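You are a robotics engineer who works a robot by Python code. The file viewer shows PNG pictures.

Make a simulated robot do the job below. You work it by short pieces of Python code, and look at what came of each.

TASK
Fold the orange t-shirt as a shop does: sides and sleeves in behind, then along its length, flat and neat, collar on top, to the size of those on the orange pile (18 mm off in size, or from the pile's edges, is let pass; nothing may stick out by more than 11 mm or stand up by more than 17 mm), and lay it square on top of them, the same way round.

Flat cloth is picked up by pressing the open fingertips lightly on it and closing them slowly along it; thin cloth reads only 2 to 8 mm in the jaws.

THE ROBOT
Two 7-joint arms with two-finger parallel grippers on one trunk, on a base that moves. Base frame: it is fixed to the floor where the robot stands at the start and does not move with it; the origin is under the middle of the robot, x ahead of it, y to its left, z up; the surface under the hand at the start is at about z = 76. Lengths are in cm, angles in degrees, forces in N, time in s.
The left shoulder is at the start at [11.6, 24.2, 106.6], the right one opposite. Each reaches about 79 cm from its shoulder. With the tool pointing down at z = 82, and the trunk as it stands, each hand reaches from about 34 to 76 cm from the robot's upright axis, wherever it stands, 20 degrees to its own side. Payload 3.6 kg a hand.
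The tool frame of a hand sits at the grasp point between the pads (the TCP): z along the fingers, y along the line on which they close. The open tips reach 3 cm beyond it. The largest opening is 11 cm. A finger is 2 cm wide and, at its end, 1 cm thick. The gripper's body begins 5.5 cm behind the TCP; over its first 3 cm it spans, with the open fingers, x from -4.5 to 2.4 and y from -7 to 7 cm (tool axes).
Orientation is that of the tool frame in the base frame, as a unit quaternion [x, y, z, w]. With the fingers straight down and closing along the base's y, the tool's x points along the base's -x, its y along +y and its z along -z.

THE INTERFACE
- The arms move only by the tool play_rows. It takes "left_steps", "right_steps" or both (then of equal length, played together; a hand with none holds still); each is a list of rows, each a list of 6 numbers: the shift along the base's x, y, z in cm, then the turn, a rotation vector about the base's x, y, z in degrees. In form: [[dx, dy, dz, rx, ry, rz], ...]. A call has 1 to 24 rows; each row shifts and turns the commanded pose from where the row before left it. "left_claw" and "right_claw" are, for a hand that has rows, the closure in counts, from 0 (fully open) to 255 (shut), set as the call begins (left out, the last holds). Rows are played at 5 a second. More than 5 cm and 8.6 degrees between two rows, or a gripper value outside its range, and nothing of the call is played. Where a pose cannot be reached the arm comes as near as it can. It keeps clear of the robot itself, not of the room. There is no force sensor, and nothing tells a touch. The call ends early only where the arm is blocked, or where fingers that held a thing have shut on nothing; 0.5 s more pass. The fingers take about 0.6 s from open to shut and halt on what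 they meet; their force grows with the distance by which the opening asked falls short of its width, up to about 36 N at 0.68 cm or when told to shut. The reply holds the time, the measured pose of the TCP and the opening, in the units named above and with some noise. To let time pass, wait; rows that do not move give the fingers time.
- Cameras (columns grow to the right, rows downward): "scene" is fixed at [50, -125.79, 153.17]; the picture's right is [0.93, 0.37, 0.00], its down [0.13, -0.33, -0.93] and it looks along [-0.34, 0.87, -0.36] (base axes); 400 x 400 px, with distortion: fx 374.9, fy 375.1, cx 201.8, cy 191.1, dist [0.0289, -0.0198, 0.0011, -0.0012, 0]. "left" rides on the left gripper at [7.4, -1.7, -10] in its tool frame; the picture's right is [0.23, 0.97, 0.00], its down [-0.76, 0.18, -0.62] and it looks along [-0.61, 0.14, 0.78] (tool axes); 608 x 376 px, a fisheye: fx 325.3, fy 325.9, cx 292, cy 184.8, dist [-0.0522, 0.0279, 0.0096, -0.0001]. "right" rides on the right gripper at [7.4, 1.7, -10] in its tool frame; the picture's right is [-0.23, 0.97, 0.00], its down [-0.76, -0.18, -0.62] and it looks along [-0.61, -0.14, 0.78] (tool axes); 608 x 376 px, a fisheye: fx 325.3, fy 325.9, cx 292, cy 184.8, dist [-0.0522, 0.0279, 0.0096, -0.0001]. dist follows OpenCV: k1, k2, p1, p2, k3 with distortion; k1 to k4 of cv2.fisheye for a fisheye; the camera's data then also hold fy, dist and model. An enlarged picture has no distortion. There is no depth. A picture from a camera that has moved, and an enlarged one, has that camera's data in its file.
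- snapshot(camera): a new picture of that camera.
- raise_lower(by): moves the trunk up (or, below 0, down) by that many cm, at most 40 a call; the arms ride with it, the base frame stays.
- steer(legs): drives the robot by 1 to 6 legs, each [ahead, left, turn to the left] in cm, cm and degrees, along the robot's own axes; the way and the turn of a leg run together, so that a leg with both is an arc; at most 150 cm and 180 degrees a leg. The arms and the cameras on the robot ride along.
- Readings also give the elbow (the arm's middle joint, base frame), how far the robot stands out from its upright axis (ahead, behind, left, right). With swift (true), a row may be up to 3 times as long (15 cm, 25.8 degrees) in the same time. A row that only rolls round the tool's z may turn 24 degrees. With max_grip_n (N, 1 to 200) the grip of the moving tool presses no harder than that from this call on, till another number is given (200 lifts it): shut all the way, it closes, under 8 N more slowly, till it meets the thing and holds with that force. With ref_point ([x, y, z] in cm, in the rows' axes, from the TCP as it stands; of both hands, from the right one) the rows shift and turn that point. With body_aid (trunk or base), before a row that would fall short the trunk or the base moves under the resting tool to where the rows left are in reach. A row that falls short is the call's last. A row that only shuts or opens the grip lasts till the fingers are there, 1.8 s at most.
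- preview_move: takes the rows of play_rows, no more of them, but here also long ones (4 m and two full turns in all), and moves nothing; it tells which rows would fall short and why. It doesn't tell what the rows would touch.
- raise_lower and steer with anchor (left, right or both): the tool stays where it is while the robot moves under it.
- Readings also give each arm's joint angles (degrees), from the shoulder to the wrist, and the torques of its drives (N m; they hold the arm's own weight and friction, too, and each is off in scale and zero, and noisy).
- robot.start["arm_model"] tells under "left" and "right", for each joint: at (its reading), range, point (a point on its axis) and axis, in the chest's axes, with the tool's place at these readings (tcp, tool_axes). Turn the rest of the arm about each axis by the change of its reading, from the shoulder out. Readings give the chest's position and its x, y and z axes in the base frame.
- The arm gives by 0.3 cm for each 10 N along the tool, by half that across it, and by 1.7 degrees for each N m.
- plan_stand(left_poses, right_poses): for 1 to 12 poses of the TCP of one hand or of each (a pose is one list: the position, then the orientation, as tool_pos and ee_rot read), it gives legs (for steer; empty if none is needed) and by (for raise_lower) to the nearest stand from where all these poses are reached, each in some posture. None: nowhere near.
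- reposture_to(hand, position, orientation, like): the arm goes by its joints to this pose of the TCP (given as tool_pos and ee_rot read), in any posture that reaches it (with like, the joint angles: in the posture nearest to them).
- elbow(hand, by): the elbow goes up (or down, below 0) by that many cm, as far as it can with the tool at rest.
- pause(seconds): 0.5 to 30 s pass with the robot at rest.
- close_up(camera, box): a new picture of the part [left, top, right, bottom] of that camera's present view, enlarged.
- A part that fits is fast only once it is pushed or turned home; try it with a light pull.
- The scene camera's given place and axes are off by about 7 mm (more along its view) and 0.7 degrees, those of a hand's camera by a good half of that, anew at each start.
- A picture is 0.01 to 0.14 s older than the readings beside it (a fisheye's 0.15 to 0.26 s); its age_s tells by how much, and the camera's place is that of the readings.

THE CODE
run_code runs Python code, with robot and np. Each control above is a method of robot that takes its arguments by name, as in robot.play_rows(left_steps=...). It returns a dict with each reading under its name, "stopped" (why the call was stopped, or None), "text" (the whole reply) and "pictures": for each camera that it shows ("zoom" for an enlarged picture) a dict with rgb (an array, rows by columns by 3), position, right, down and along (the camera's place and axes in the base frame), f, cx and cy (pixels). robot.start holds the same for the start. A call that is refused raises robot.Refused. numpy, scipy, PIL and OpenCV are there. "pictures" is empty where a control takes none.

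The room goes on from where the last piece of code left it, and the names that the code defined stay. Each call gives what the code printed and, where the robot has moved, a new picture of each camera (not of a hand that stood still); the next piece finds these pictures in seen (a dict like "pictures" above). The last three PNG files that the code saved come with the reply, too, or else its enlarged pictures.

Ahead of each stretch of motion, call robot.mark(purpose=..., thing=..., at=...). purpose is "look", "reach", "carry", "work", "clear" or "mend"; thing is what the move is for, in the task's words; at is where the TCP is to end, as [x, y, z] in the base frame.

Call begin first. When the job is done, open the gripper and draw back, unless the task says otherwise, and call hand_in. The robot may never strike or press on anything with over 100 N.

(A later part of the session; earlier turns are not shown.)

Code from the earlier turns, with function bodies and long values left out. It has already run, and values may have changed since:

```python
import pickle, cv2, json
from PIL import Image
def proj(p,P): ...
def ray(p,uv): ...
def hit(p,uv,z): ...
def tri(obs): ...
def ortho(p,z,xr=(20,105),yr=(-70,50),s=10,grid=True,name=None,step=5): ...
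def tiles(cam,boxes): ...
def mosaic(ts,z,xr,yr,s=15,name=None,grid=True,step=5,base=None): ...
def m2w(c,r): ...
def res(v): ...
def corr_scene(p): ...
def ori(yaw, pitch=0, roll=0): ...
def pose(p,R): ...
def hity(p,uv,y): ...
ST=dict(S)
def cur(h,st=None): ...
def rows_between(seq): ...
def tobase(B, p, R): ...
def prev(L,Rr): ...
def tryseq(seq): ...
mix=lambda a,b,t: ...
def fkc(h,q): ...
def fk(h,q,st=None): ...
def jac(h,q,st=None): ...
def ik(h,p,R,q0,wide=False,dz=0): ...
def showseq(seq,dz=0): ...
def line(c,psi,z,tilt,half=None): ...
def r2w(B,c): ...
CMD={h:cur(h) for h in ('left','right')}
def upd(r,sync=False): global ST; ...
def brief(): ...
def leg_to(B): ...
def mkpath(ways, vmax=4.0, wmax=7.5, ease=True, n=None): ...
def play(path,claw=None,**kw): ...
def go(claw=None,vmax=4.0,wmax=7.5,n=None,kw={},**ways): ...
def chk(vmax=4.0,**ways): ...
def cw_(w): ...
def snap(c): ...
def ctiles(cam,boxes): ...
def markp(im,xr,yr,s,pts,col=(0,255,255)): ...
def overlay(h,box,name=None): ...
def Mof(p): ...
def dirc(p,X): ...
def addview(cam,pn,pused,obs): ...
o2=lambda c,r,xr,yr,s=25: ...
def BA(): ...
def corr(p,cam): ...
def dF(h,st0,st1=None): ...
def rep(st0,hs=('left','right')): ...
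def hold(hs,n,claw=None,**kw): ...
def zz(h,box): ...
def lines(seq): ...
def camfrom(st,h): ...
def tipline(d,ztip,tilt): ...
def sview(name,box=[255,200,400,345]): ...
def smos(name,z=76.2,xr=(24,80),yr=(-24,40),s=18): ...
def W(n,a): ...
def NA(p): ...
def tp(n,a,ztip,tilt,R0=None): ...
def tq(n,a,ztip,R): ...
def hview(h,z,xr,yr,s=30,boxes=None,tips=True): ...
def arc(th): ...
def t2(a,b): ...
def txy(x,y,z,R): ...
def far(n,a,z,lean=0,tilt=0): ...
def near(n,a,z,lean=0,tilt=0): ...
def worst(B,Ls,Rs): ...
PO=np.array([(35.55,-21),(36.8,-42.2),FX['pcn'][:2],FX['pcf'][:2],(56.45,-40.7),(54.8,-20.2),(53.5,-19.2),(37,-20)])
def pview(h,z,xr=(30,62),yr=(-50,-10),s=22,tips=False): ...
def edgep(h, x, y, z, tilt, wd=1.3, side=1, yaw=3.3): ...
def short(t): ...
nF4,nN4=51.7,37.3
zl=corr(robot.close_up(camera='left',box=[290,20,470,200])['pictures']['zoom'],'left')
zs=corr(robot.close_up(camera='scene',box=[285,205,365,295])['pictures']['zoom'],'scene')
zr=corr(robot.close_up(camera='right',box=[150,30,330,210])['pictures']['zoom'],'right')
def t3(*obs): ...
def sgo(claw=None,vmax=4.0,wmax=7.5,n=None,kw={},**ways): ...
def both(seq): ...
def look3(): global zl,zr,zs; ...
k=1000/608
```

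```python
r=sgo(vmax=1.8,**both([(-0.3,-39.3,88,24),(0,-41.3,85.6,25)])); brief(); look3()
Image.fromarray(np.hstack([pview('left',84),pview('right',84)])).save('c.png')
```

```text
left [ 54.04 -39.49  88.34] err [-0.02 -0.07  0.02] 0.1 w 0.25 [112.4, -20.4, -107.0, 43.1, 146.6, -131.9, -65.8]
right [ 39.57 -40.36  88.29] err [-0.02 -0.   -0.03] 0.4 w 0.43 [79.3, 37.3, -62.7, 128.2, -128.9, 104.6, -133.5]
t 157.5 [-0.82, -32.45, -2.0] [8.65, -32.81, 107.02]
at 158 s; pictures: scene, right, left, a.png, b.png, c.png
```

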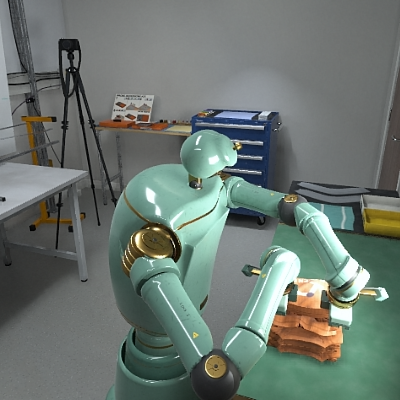

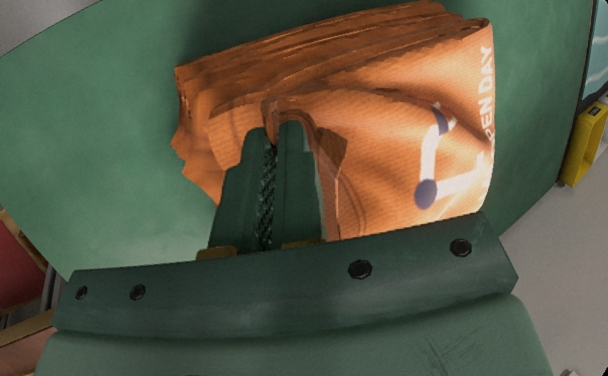

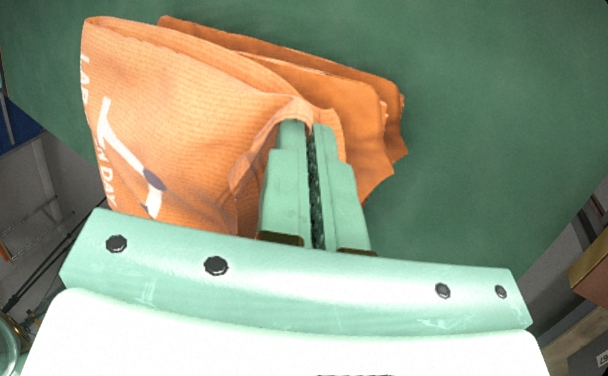

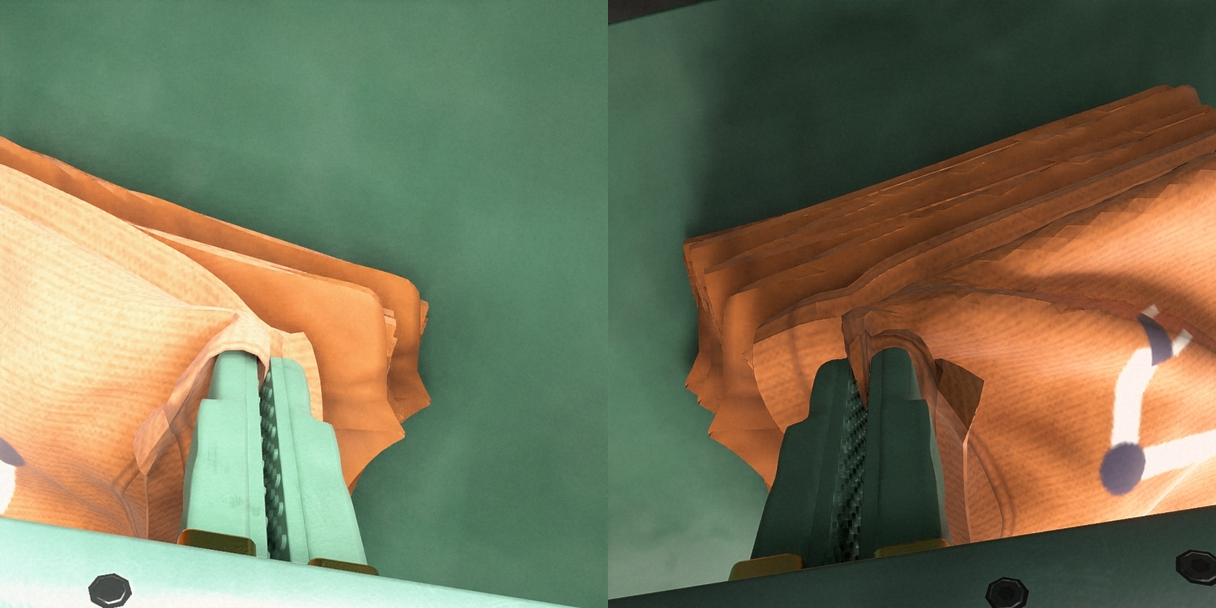

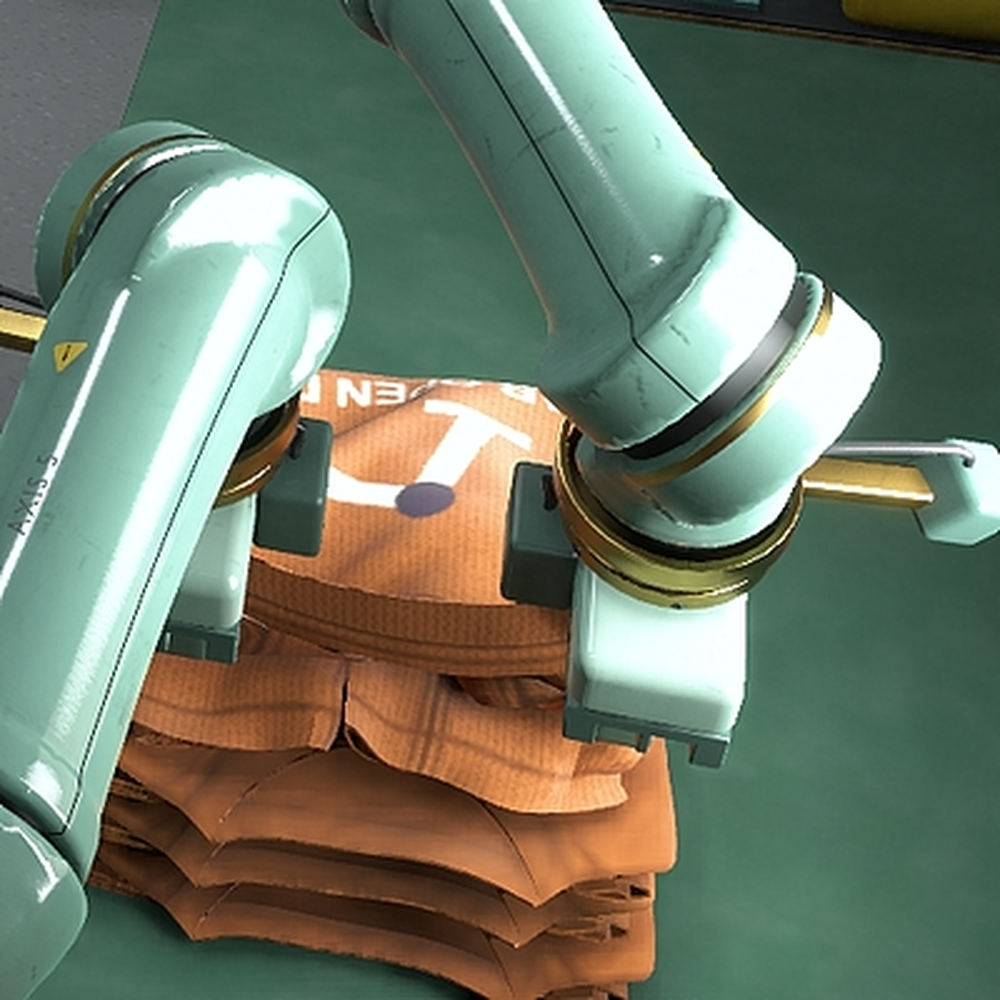

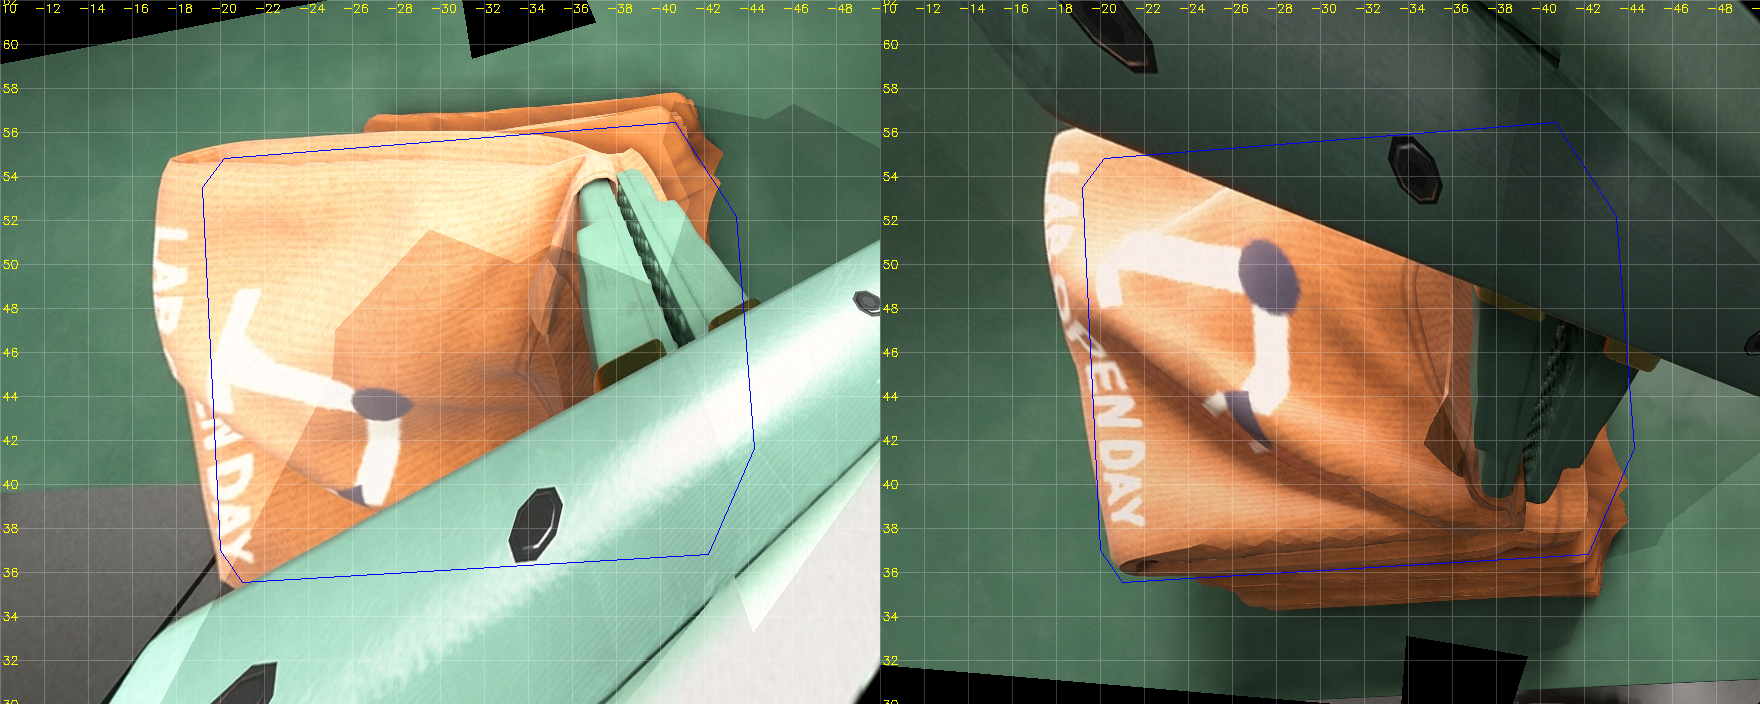

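```python
look3()
print(CMD)
```

```text
{'left': (array([ 54.05889266, -39.4213751 ,  88.31892336]), Rotation.from_matrix(array([[ 9.98341817e-01,  5.21707259e-02, -2.43276090e-02],
                            [ 5.75640270e-02, -9.04804963e-01,  4.21917483e-01],
                            [ 5.20417043e-17, -4.22618262e-01, -9.06307787e-01]]))), 'right': (array([ 39.58869272, -40.35588767,  88.31892336]), Rotation.from_matrix(array([[-9.98341817e-01, -5.21707259e-02, -2.43276090e-02],
                            [-5.75640270e-02,  9.04804963e-01,  4.21917483e-01],
                            [-3.46944695e-18,  4.22618262e-01, -9.06307787e-01]])))}
at 158 s; pictures: a.png, b.png
```

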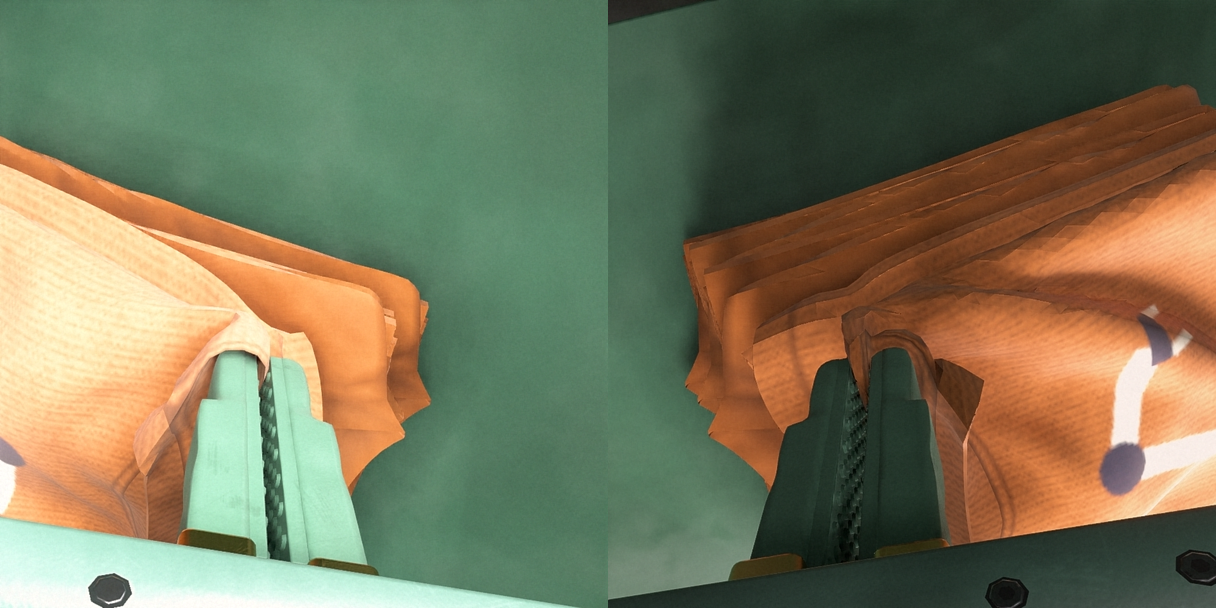

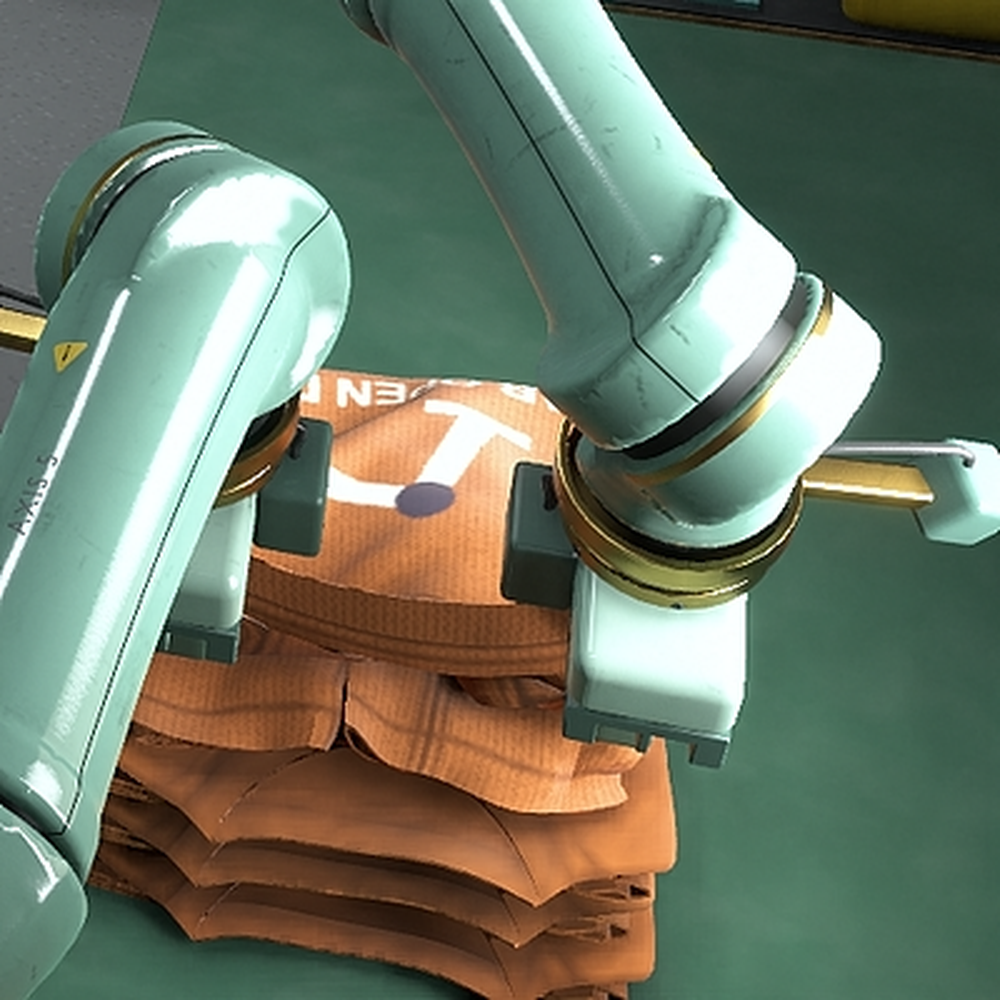

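```python
a=robot.snapshot(camera='left')['pictures']['left']['rgb']; b=robot.snapshot(camera='right')['pictures']['right']['rgb']
Image.fromarray(np.vstack([a,b])).resize((912,1128),Image.LANCZOS).save('a.png')
Image.fromarray(pview('left',83.0)).save('b.png')
Image.fromarray(pview('right',83.0)).save('c.png')
brief()
```

```text
left [ 54.04 -39.49  88.34] err [-0.02 -0.07  0.02] 0.1 w 0.25 [112.4, -20.4, -107.0, 43.1, 146.6, -131.9, -65.8]
right [ 39.57 -40.36  88.29] err [-0.02 -0.   -0.03] 0.4 w 0.43 [79.3, 37.3, -62.7, 128.2, -128.9, 104.6, -133.5]
t 157.5 [-0.82, -32.45, -2.0] [8.65, -32.81, 107.02]
at 158 s; pictures: a.png, b.png, c.png
```

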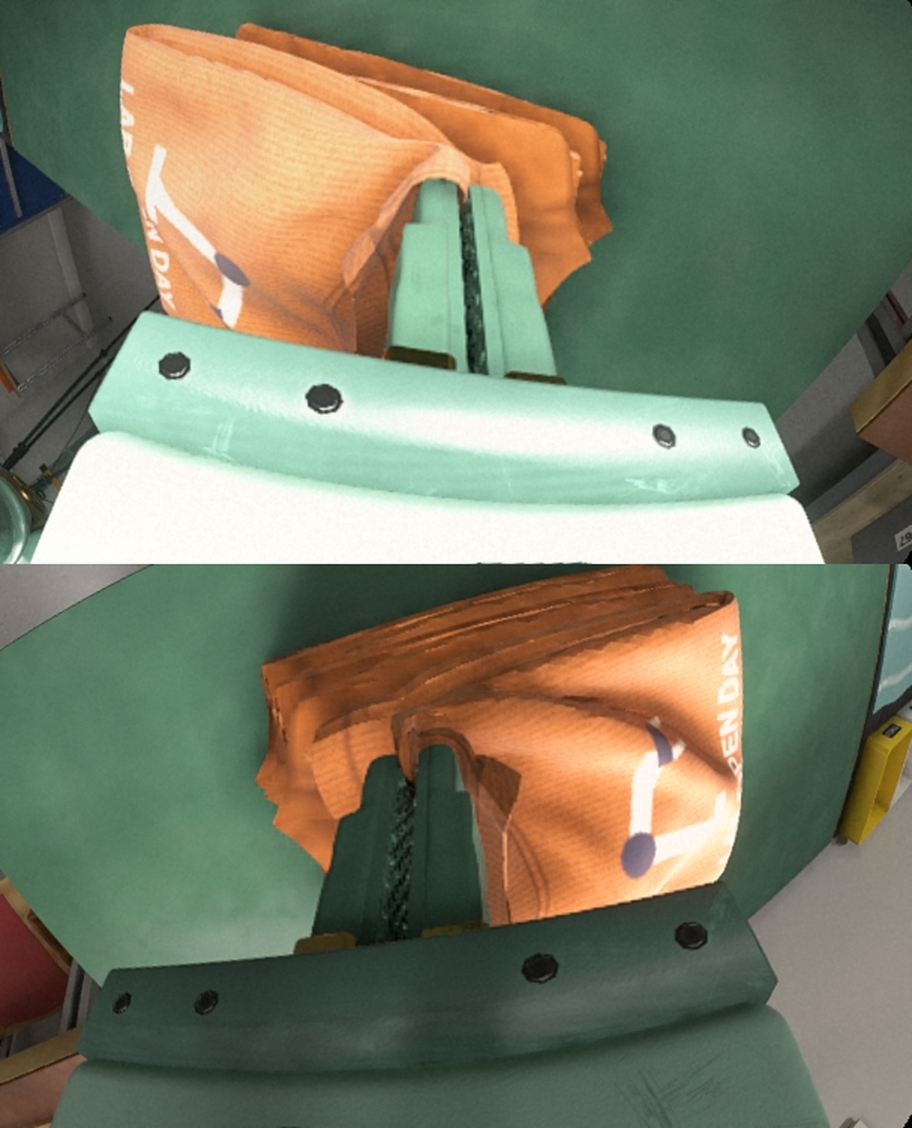

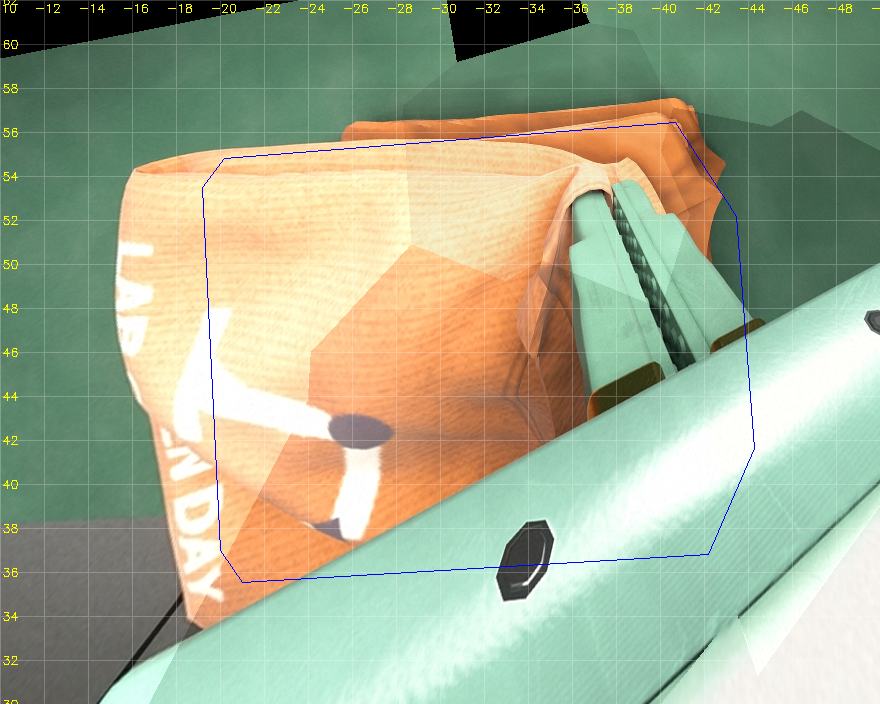

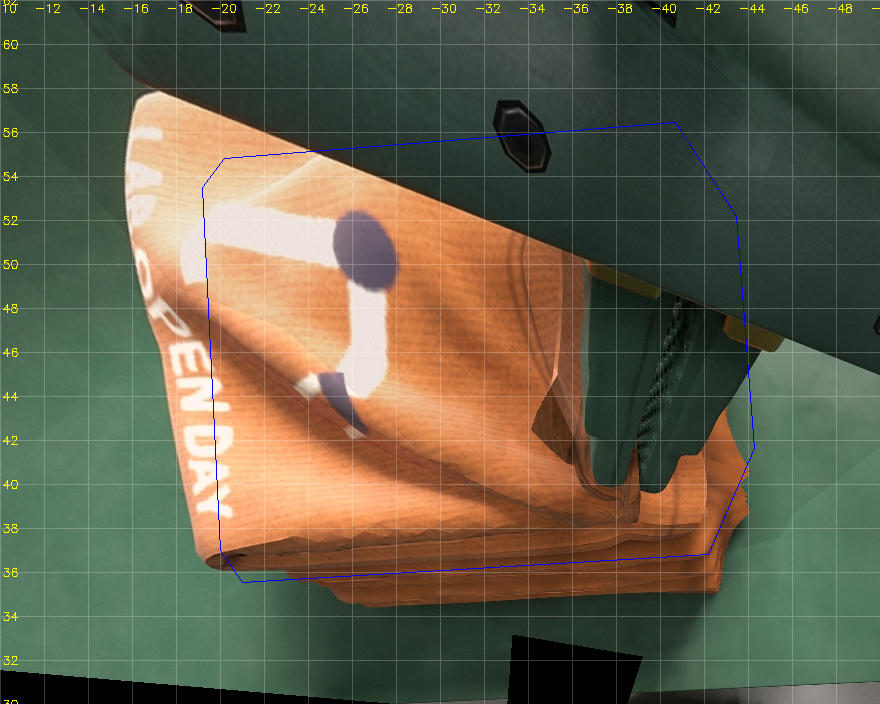

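```python
zl=corr(robot.close_up(camera='left',box=[60,0,280,220])['pictures']['zoom'],'left'); zr=corr(robot.close_up(camera='right',box=[320,0,540,220])['pictures']['zoom'],'right')
Image.fromarray(zl['rgb']).resize((1000,1000),Image.LANCZOS).save('a.png');Image.fromarray(zr['rgb']).resize((1000,1000),Image.LANCZOS).save('b.png')
zs=corr(robot.close_up(camera='scene',box=[280,255,350,325])['pictures']['zoom'],'scene'); Image.fromarray(zs['rgb']).resize((1000,1000),Image.LANCZOS).save('c.png')
print(zl['position'],zr['position'],zl['rgb'].shape,zs['rgb'].shape)
print(PO)
```

```text
[ 61.42192079 -41.2430319   98.34998299] [ 32.30506113 -42.90619681  98.27368459] (608, 608, 3) (400, 400, 3)
[[ 35.55       -21.        ]
 [ 36.8        -42.2       ]
 [ 41.62274964 -44.26345354]
 [ 52.16014012 -43.43878748]
 [ 56.45       -40.7       ]
 [ 54.8        -20.2       ]
 [ 53.5        -19.2       ]
 [ 37.         -20.        ]]
at 158 s; pictures: a.png, b.png, c.png
```

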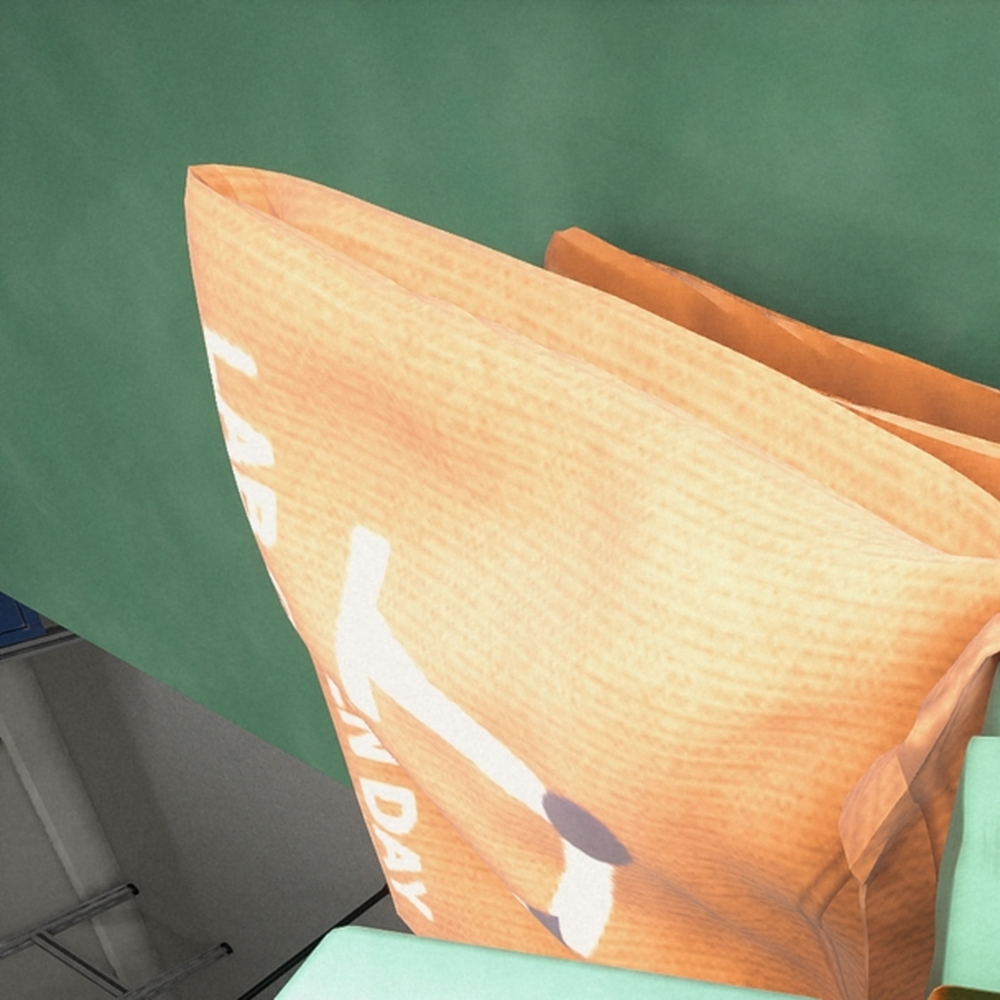

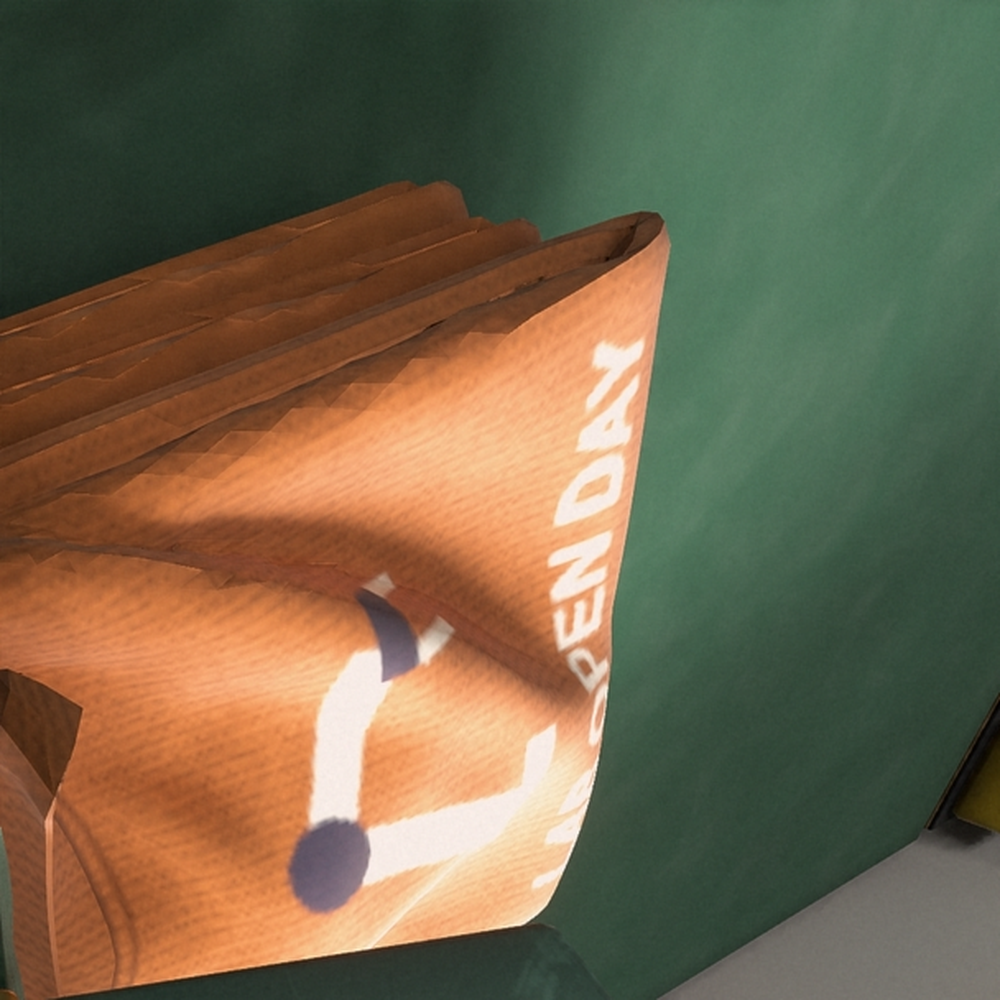

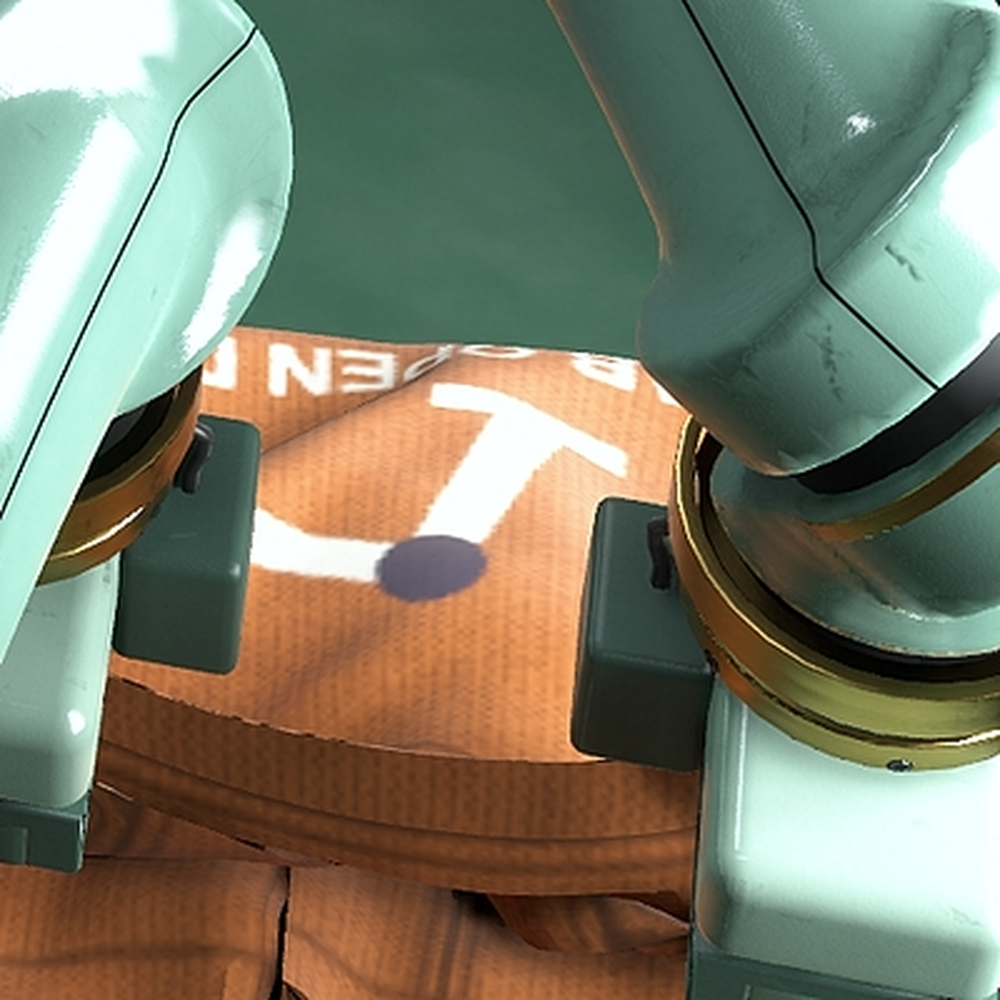

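```python
print('dot',t3((zl,(587,828)),(zr,(329,863)),(zs,(431,567))))
print('L top',t3((zl,(250,360)),(zr,(535,882))))
print('Y',t3((zl,(432,915)),(zr,(597,347))))
print('base L',t3((zl,(388,540)),(zs,(625,472))))
print('base R',t3((zr,(527,738)),(zs,(432,405))))
print('B top',t3((zl,(275,520)),(zs,(615,390))))
def hit(z,uv,h):
    d=ray(z,np.array(uv)*z['rgb'].shape[0]/1000)[0]; X=z['position']+d*(h-z['position'][2])/d[2]; return X.round(2),NA(X).round(2)
for h in (82,83,84,85): print(h,'farcorner',hit(zl,(190,168),h),'L edge',hit(zl,(205,340),h),'near',hit(zr,(660,218),h),'mid',hit(zr,(610,680),h))
for h in (76.5,77,78): print(h,hit(zl,(560,232),h),hit(zr,(445,183),h))
for h in (80,81): print(h,hit(zr,(535,228),h))
```

```text
dot (array([ 46.66, -29.88,  86.23]), array([ 44.86, -32.51]), [array([7.1, 0.8]), array([ 4.4, -1.1]), array([ 1.5, -1.2])])
L top (array([ 52.48, -20.86,  85.35]), array([ 51.19, -23.84]), [array([6.3, 0.4]), array([3.9, 0.8])])
Y (array([ 37.93, -22.65,  84.63]), array([ 36.57, -24.79]), [array([ 3.2, -0.5]), array([ 4.8, -0.4])])
base L (array([ 49.95, -23.57,  85.18]), array([ 48.51, -26.41]), [array([ 2.6, -0.1]), array([ 0.1, -1.5])])
base R (array([ 45.97, -23.95,  85.95]), array([ 44.51, -26.56]), [array([1.3, 0.2]), array([-0.1,  0.8])])
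B top (array([ 49.53, -21.32,  85.77]), array([ 48.22, -24.13]), [array([6.4, 0.3]), array([ 0.6, -3.2])])
82 farcorner (array([ 53.85, -14.54,  82.  ]), array([ 52.92, -17.61])) L edge (array([ 49.96, -13.71,  82.  ]), array([ 49.09, -16.57])) near (array([ 36.58, -17.93,  82.  ]), array([ 35.49, -20.01])) mid (array([ 49.47, -14.73,  82.  ]), array([ 48.54, -17.55]))
83 farcorner (array([ 54.31, -16.17,  83.  ]), array([ 53.29, -19.27])) L edge (array([ 50.66, -15.4 ,  83.  ]), array([ 49.69, -18.29])) near (array([ 36.32, -19.47,  83.  ]), array([ 35.14, -21.52])) mid (array([ 48.42, -16.46,  83.  ]), array([ 47.39, -19.22]))
84 farcorner (array([ 54.77, -17.8 ,  84.  ]), array([ 53.66, -20.93])) L edge (array([ 51.36, -17.08,  84.  ]), array([ 50.29, -20.01])) near (array([ 36.05, -21.  ,  84.  ]), array([ 34.79, -23.04])) mid (array([ 47.36, -18.19,  84.  ]), array([ 46.24, -20.89]))
85 farcorner (array([ 55.24, -19.44,  85.  ]), array([ 54.03, -22.58])) L edge (array([ 52.06, -18.76,  85.  ]), array([ 50.9 , -21.73])) near (array([ 35.79, -22.53,  85.  ]), array([ 34.44, -24.56])) mid (array([ 46.31, -19.92,  85.  ]), array([ 45.09, -22.55]))
76.5 (array([ 54.1 , -19.39,  76.5 ]), array([ 52.9 , -22.47])) (array([ 35.61, -18.42,  76.5 ]), array([ 34.49, -20.44]))
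77 (array([ 54.27, -19.89,  77.  ]), array([ 53.04, -22.98])) (array([ 35.54, -18.98,  77.  ]), array([ 34.39, -20.99]))
78 (array([ 54.61, -20.89,  78.  ]), array([ 53.31, -24.  ])) (array([ 35.39, -20.1 ,  78.  ]), array([ 34.17, -22.11]))
80 (array([ 36.5 , -19.27,  80.  ]), array([ 35.33, -21.34]))
81 (array([ 36.27, -20.56,  81.  ]), array([ 35.03, -22.62]))
at 158 s; pictures: none, as the robot has not moved
```

```python
def pl(P): return list(P[0])+list(P[1].as_quat())
for t in (40,50,60):
    L=[far(51.7,-41.2,85.6,0,25),far(51.7,-43.2,85.2,0,t),far(51.7,-48,85.5,0,t)]
    R_=[near(37.2,-41.3,85.6,0,25),near(37.2,-42.2,85.2,0,t),near(37.2,-47.5,85.5,0,t)]
    r=robot.plan_stand(left_poses=[pl(p) for p in L],right_poses=[pl(p) for p in R_]); print(t,r['text'] if isinstance(r,dict) else r)
s=robot.snapshot(camera='scene')['pictures']['scene']['rgb']; Image.fromarray(s).resize((1000,1000),Image.LANCZOS).save('a.png')
```

```text
40 legs: [[7.5, -7.5, 0.0], [0.0, 0.0, -15.0]]
by: 0.0
50 legs: [[7.5, -15.0, 0.0], [0.0, 0.0, -30.0]]
by: 10.0
60 legs: [[7.5, -15.0, 0.0], [0.0, 0.0, -30.0]]
by: 10.0
at 158 s; pictures: scene, a.png
```

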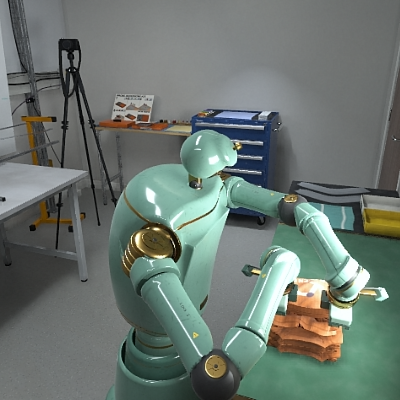

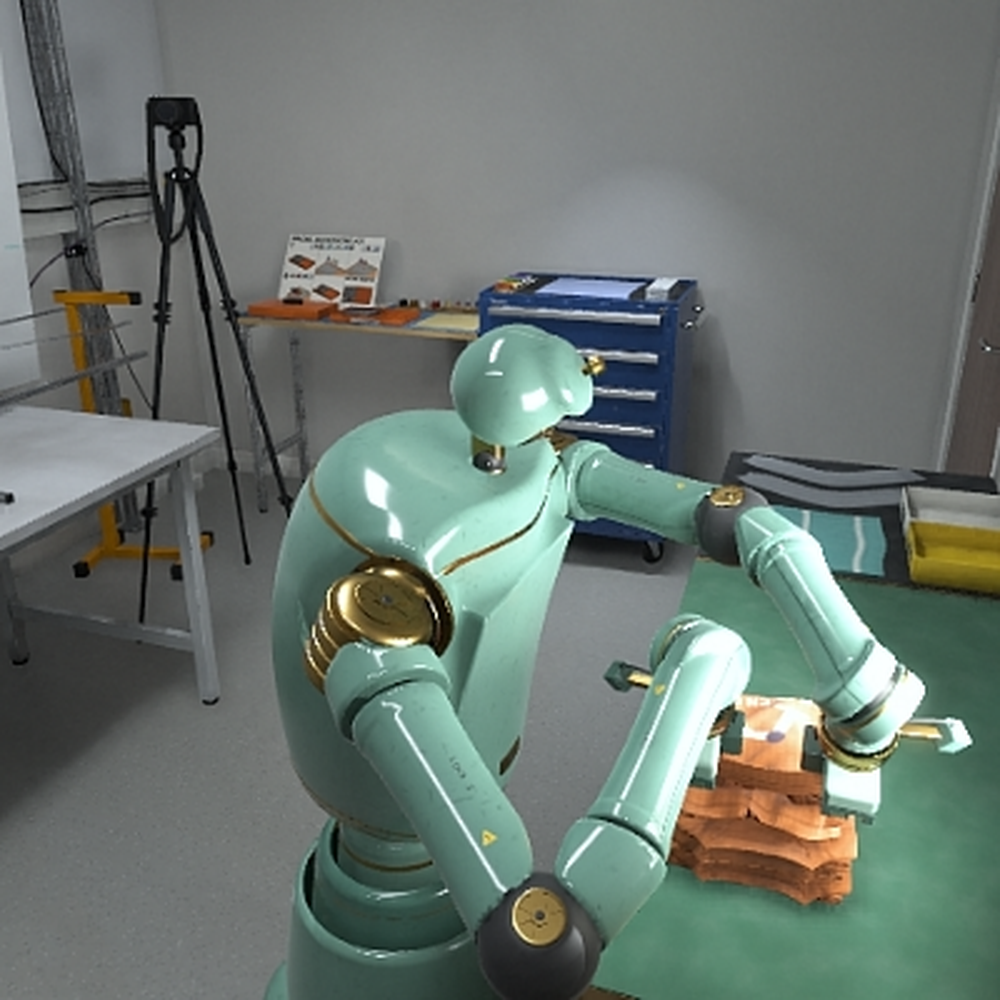

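```python
print(ST.keys()); print({k:ST[k] for k in ST if 'stands' in k or 'elbow' in k})
def tryB(B,L,R_):
    b0=np.array(ST['robot x, y, heading']); 
    Bs=[b0+(np.array(B)-b0)*f for f in (0.33,0.66,1)]
    LL=[tobase(b,*cur('left')) for b in Bs]+[tobase(B,*p) for p in L]
    RR=[tobase(b,*cur('right')) for b in Bs]+[tobase(B,*p) for p in R_]
    return prev(LL,RR)['text']
for B in [(-0.8,-42,-2),(-0.8,-47,-2),(-0.8,-52,-2),(-0.8,-45,-12),(-0.8,-57,-2)]:
  for t in (45,55):
    L=[far(51.7,-43.2,85.2,0,t),far(51.7,-48,85.5,0,t)]
    R_=[near(37.2,-42.2,85.2,0,t),near(37.2,-47.5,85.5,0,t)]
    print(B,t,tryB(B,L,R_)[:330])
```

```text
dict_keys(['stopped', 'text', 'time', 'left_tool_pos', 'left_ee_rot', 'left_gripper_width', 'left_joint angles', 'left_joint torques', 'left_elbow', 'right_tool_pos', 'right_ee_rot', 'right_gripper_width', 'right_joint angles', 'right_joint torques', 'right_elbow', "left joints allow a turn about the tool's z of", "right joints allow a turn about the tool's z of", 'trunk travel left (down, up)', 'robot x, y, heading', 'stands out', 'chest position', 'chest axes'])
{'left_elbow': [39.02, -23.21, 108.9], 'right_elbow': [33.3, -74.7, 96.0], 'stands out': [66.0, 29.0, 31.0, 48.0]}
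(-0.8, -42, -2) 45 left hand would fall short: row 5 (row 5: joint 2, 6 at its end (1 is at the shoulder); short by 3.1 cm and 0.0 degrees; no clear posture reaches the last pose from here; it does with the base 0.0 cm ahead and -10.0 to the left; it does with the tool turned by [-20.0, -16.0, -15.0] degrees about the base axes; with body_aid the 
(-0.8, -42, -2) 55 left hand would fall short: row 4, 5 (row 4: joint 2, 5 at its end (1 is at the shoulder); short by 0.6 cm and 6.0 degrees; no clear posture reaches the last pose from here; it does with the base 0.0 cm ahead and -10.0 to the left and the trunk moved by -15.0; it does with the tool turned by [-20.0, -13.0, -17.0] degrees about t
(-0.8, -47, -2) 45 every row is in reach
(-0.8, -47, -2) 55 left hand would fall short: row 5 (row 5: joint 5 at its end (1 is at the shoulder); short by 4.6 cm and 1.0 degrees; no clear posture reaches the last pose from here; it does with the base 0.0 cm ahead and -10.0 to the left; it does with the tool turned by [-10.0, -7.0, -9.0] degrees about the base axes; with body_aid the robot
(-0.8, -52, -2) 45 every row is in reach
(-0.8, -52, -2) 55 left hand would fall short: row 5 (row 5: joint 5 at its end (1 is at the shoulder); short by 0.8 cm and 0.0 degrees; another posture of the arm reaches the last pose; with body_aid the robot looks for a place from which the rows are in reach)
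(-0.8, -45, -12) 45 every row is in reach
(-0.8, -45, -12) 55 left hand would fall short: row 5 (row 5: joint 5 at its end (1 is at the shoulder); short by 4.9 cm and 2.0 degrees; another posture of the arm reaches the last pose; with body_aid the robot looks for a place from which the rows are in reach)
(-0.8, -57, -2) 45 every row is in reach
(-0.8, -57, -2) 55 every row is in reach
at 158 s; pictures: scene
```

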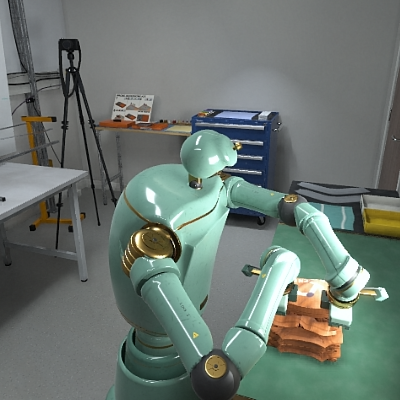

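```python
z1=robot.close_up(camera='left',box=[400,100,608,376])['pictures']['zoom']; z2=robot.close_up(camera='right',box=[0,0,260,376])['pictures']['zoom']
Image.fromarray(np.hstack([z1['rgb'],z2['rgb']])).save('a.png')
s0=robot.start['pictures']['scene']; im=cv2.resize(s0['rgb'],(1000,1000),interpolation=cv2.INTER_CUBIC)
for X in [(33,-75,96),(33,-90,96),(33,-90,76),(33,-75,76),(0,-80,0),(0,-80,50),(0,-80,100),(20,-90,100)]:
    print(X,proj(s0,np.array(X,float)))
Image.fromarray(im).save('b.png')
```

```text
(33, -75, 96) [217.62769619 373.74184161]
(33, -90, 96) [184.65802118 449.15552893]
(33, -90, 76) [186.36751469 530.52672608]
(33, -75, 76) [216.10350054 448.58247732]
(0, -80, 0) [101.62559818 599.63912747]
(0, -80, 50) [ 82.25903538 491.31938202]
(0, -80, 100) [ 54.92292686 328.52686939]
(20, -90, 100) [110.00875612 401.72786046]
at 158 s; pictures: a.png, b.png
```

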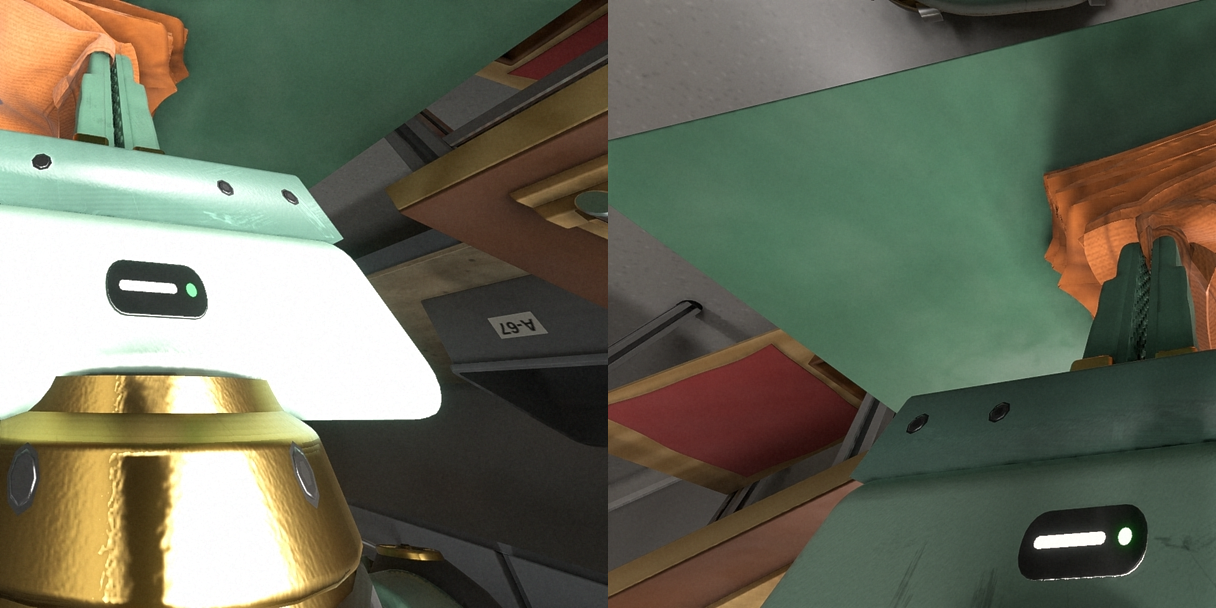

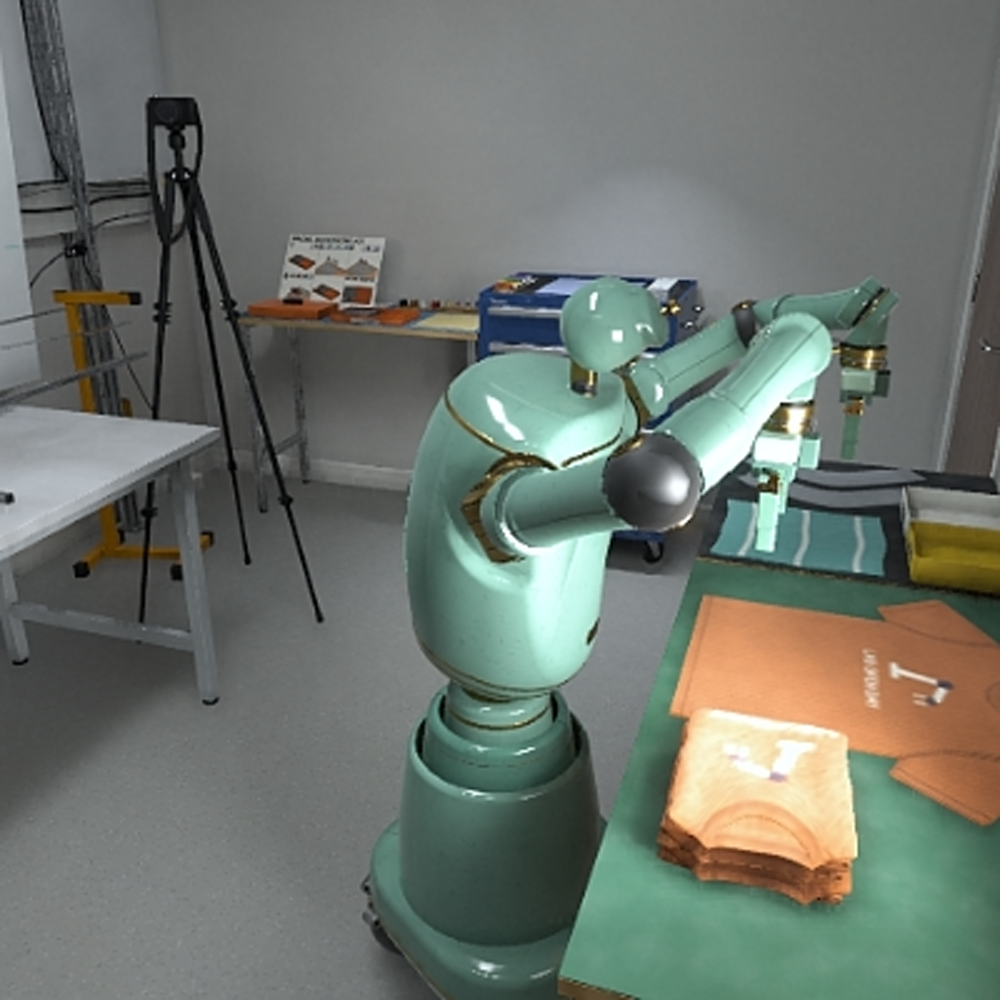

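```python
z1=corr(z1,'left'); z2=corr(z2,'right')
def hp(z,uv,h):
    d=ray(z,np.array(uv,float))[0]; return (z['position']+d*(h-z['position'][2])/d[2]).round(1)
print('chair',[hp(z2,uv,45) for uv in [(175,330),(0,395),(132,490),(262,400)]])
print('leg',[hp(z2,uv,0) for uv in [(90,305),(0,355)]])
print('brown',[hp(z2,uv,76) for uv in [(0,565),(255,458)]],[hp(z1,uv,76) for uv in [(388,185),(608,65),(608,310)]])
print('table',[hp(z2,uv,76) for uv in [(0,140),(0,210),(280,405)]],[hp(z1,uv,76) for uv in [(310,190),(570,0)]])
print('base',hp(z2,(420,15),15))
```

```text
chair [array([ 52.4, -83.8,  45. ]), array([  53.3, -103.5,   45. ]), array([  76.8, -108.7,   45. ]), array([ 69.4, -84. ,  45. ])]
leg [array([  57.2, -125.7,    0. ]), array([  62. , -146.2,    0. ])]
brown [array([ 52.5, -79. ,  76. ]), array([ 52.8, -63.9,  76. ])] [array([ 50.3, -62.8,  76. ]), array([ 62.5, -62.3,  76. ]), array([ 49. , -79.9,  76. ])]
table [array([ 30.7, -58.4,  76. ]), array([ 33. , -60.6,  76. ]), array([ 48.9, -59.5,  76. ])] [array([ 46.1, -59.6,  76. ]), array([ 64.5, -58.2,  76. ])]
base [ 19.5 -32.8  15. ]
at 158 s; pictures: none, as the robot has not moved
```

```python
for h in (60,76,85,90): print(h,[hp(z1,uv,h) for uv in [(355,275),(480,235),(425,300),(515,325),(410,340)]])
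print(ray(z1,np.array([515.,325]))[0],ray(z1,np.array([355.,275]))[0])
```

```text
60 [array([ 22.6, -91.3,  60. ]), array([ 41.7, -90.9,  60. ]), array([  25.7, -100.2,   60. ]), array([  30.4, -108.3,   60. ]), array([  14.3, -109.2,   60. ])]
76 [array([ 38.8, -70.4,  76. ]), array([ 49.9, -70.2,  76. ]), array([ 40.6, -75.6,  76. ]), array([ 43.3, -80.3,  76. ]), array([ 33.9, -80.8,  76. ])]
85 [array([ 47.9, -58.7,  85. ]), array([ 54.6, -58.5,  85. ]), array([ 49. , -61.8,  85. ]), array([ 50.6, -64.6,  85. ]), array([ 45. , -64.9,  85. ])]
90 [array([ 53. , -52.1,  90. ]), array([ 57.1, -52.1,  90. ]), array([ 53.6, -54.1,  90. ]), array([ 54.7, -55.8,  90. ]), array([ 51.2, -56. ,  90. ])]
[-0.37299365 -0.80548462 -0.46051087] [-0.52445759 -0.67582409 -0.51788612]
at 158 s; pictures: none, as the robot has not moved
```

```python
ims=[]
now_r=robot.snapshot(camera='right')['pictures']['right']; now_l=robot.snapshot(camera='left')['pictures']['left']
d=ray(z1,np.array([355.,275]))[0]; d2=ray(z1,np.array([515.,325]))[0]
for p in (robot.start['pictures']['right'],now_r,now_l):
    im=np.clip(p['rgb'].astype(float)**0.8*3.2,0,255).astype(np.uint8); im=cv2.resize(im,None,fx=1.5,fy=1.5)
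    for dd,c in ((d,(255,0,0)),(d2,(0,0,255))):
        for s in (50,70,90,110,140,180):
            X=z1['position']+dd*s; uv=proj(p,X)*1.5
            if abs(uv).max()<2000: cv2.circle(im,tuple(uv.round().astype(int)),4,c,1); cv2.putText(im,str(s),tuple(uv.round().astype(int)),0,0.4,c)
    ims.append(im)
Image.fromarray(np.vstack(ims)).save('a.png')
```

```text
at 158 s; pictures: a.png
```

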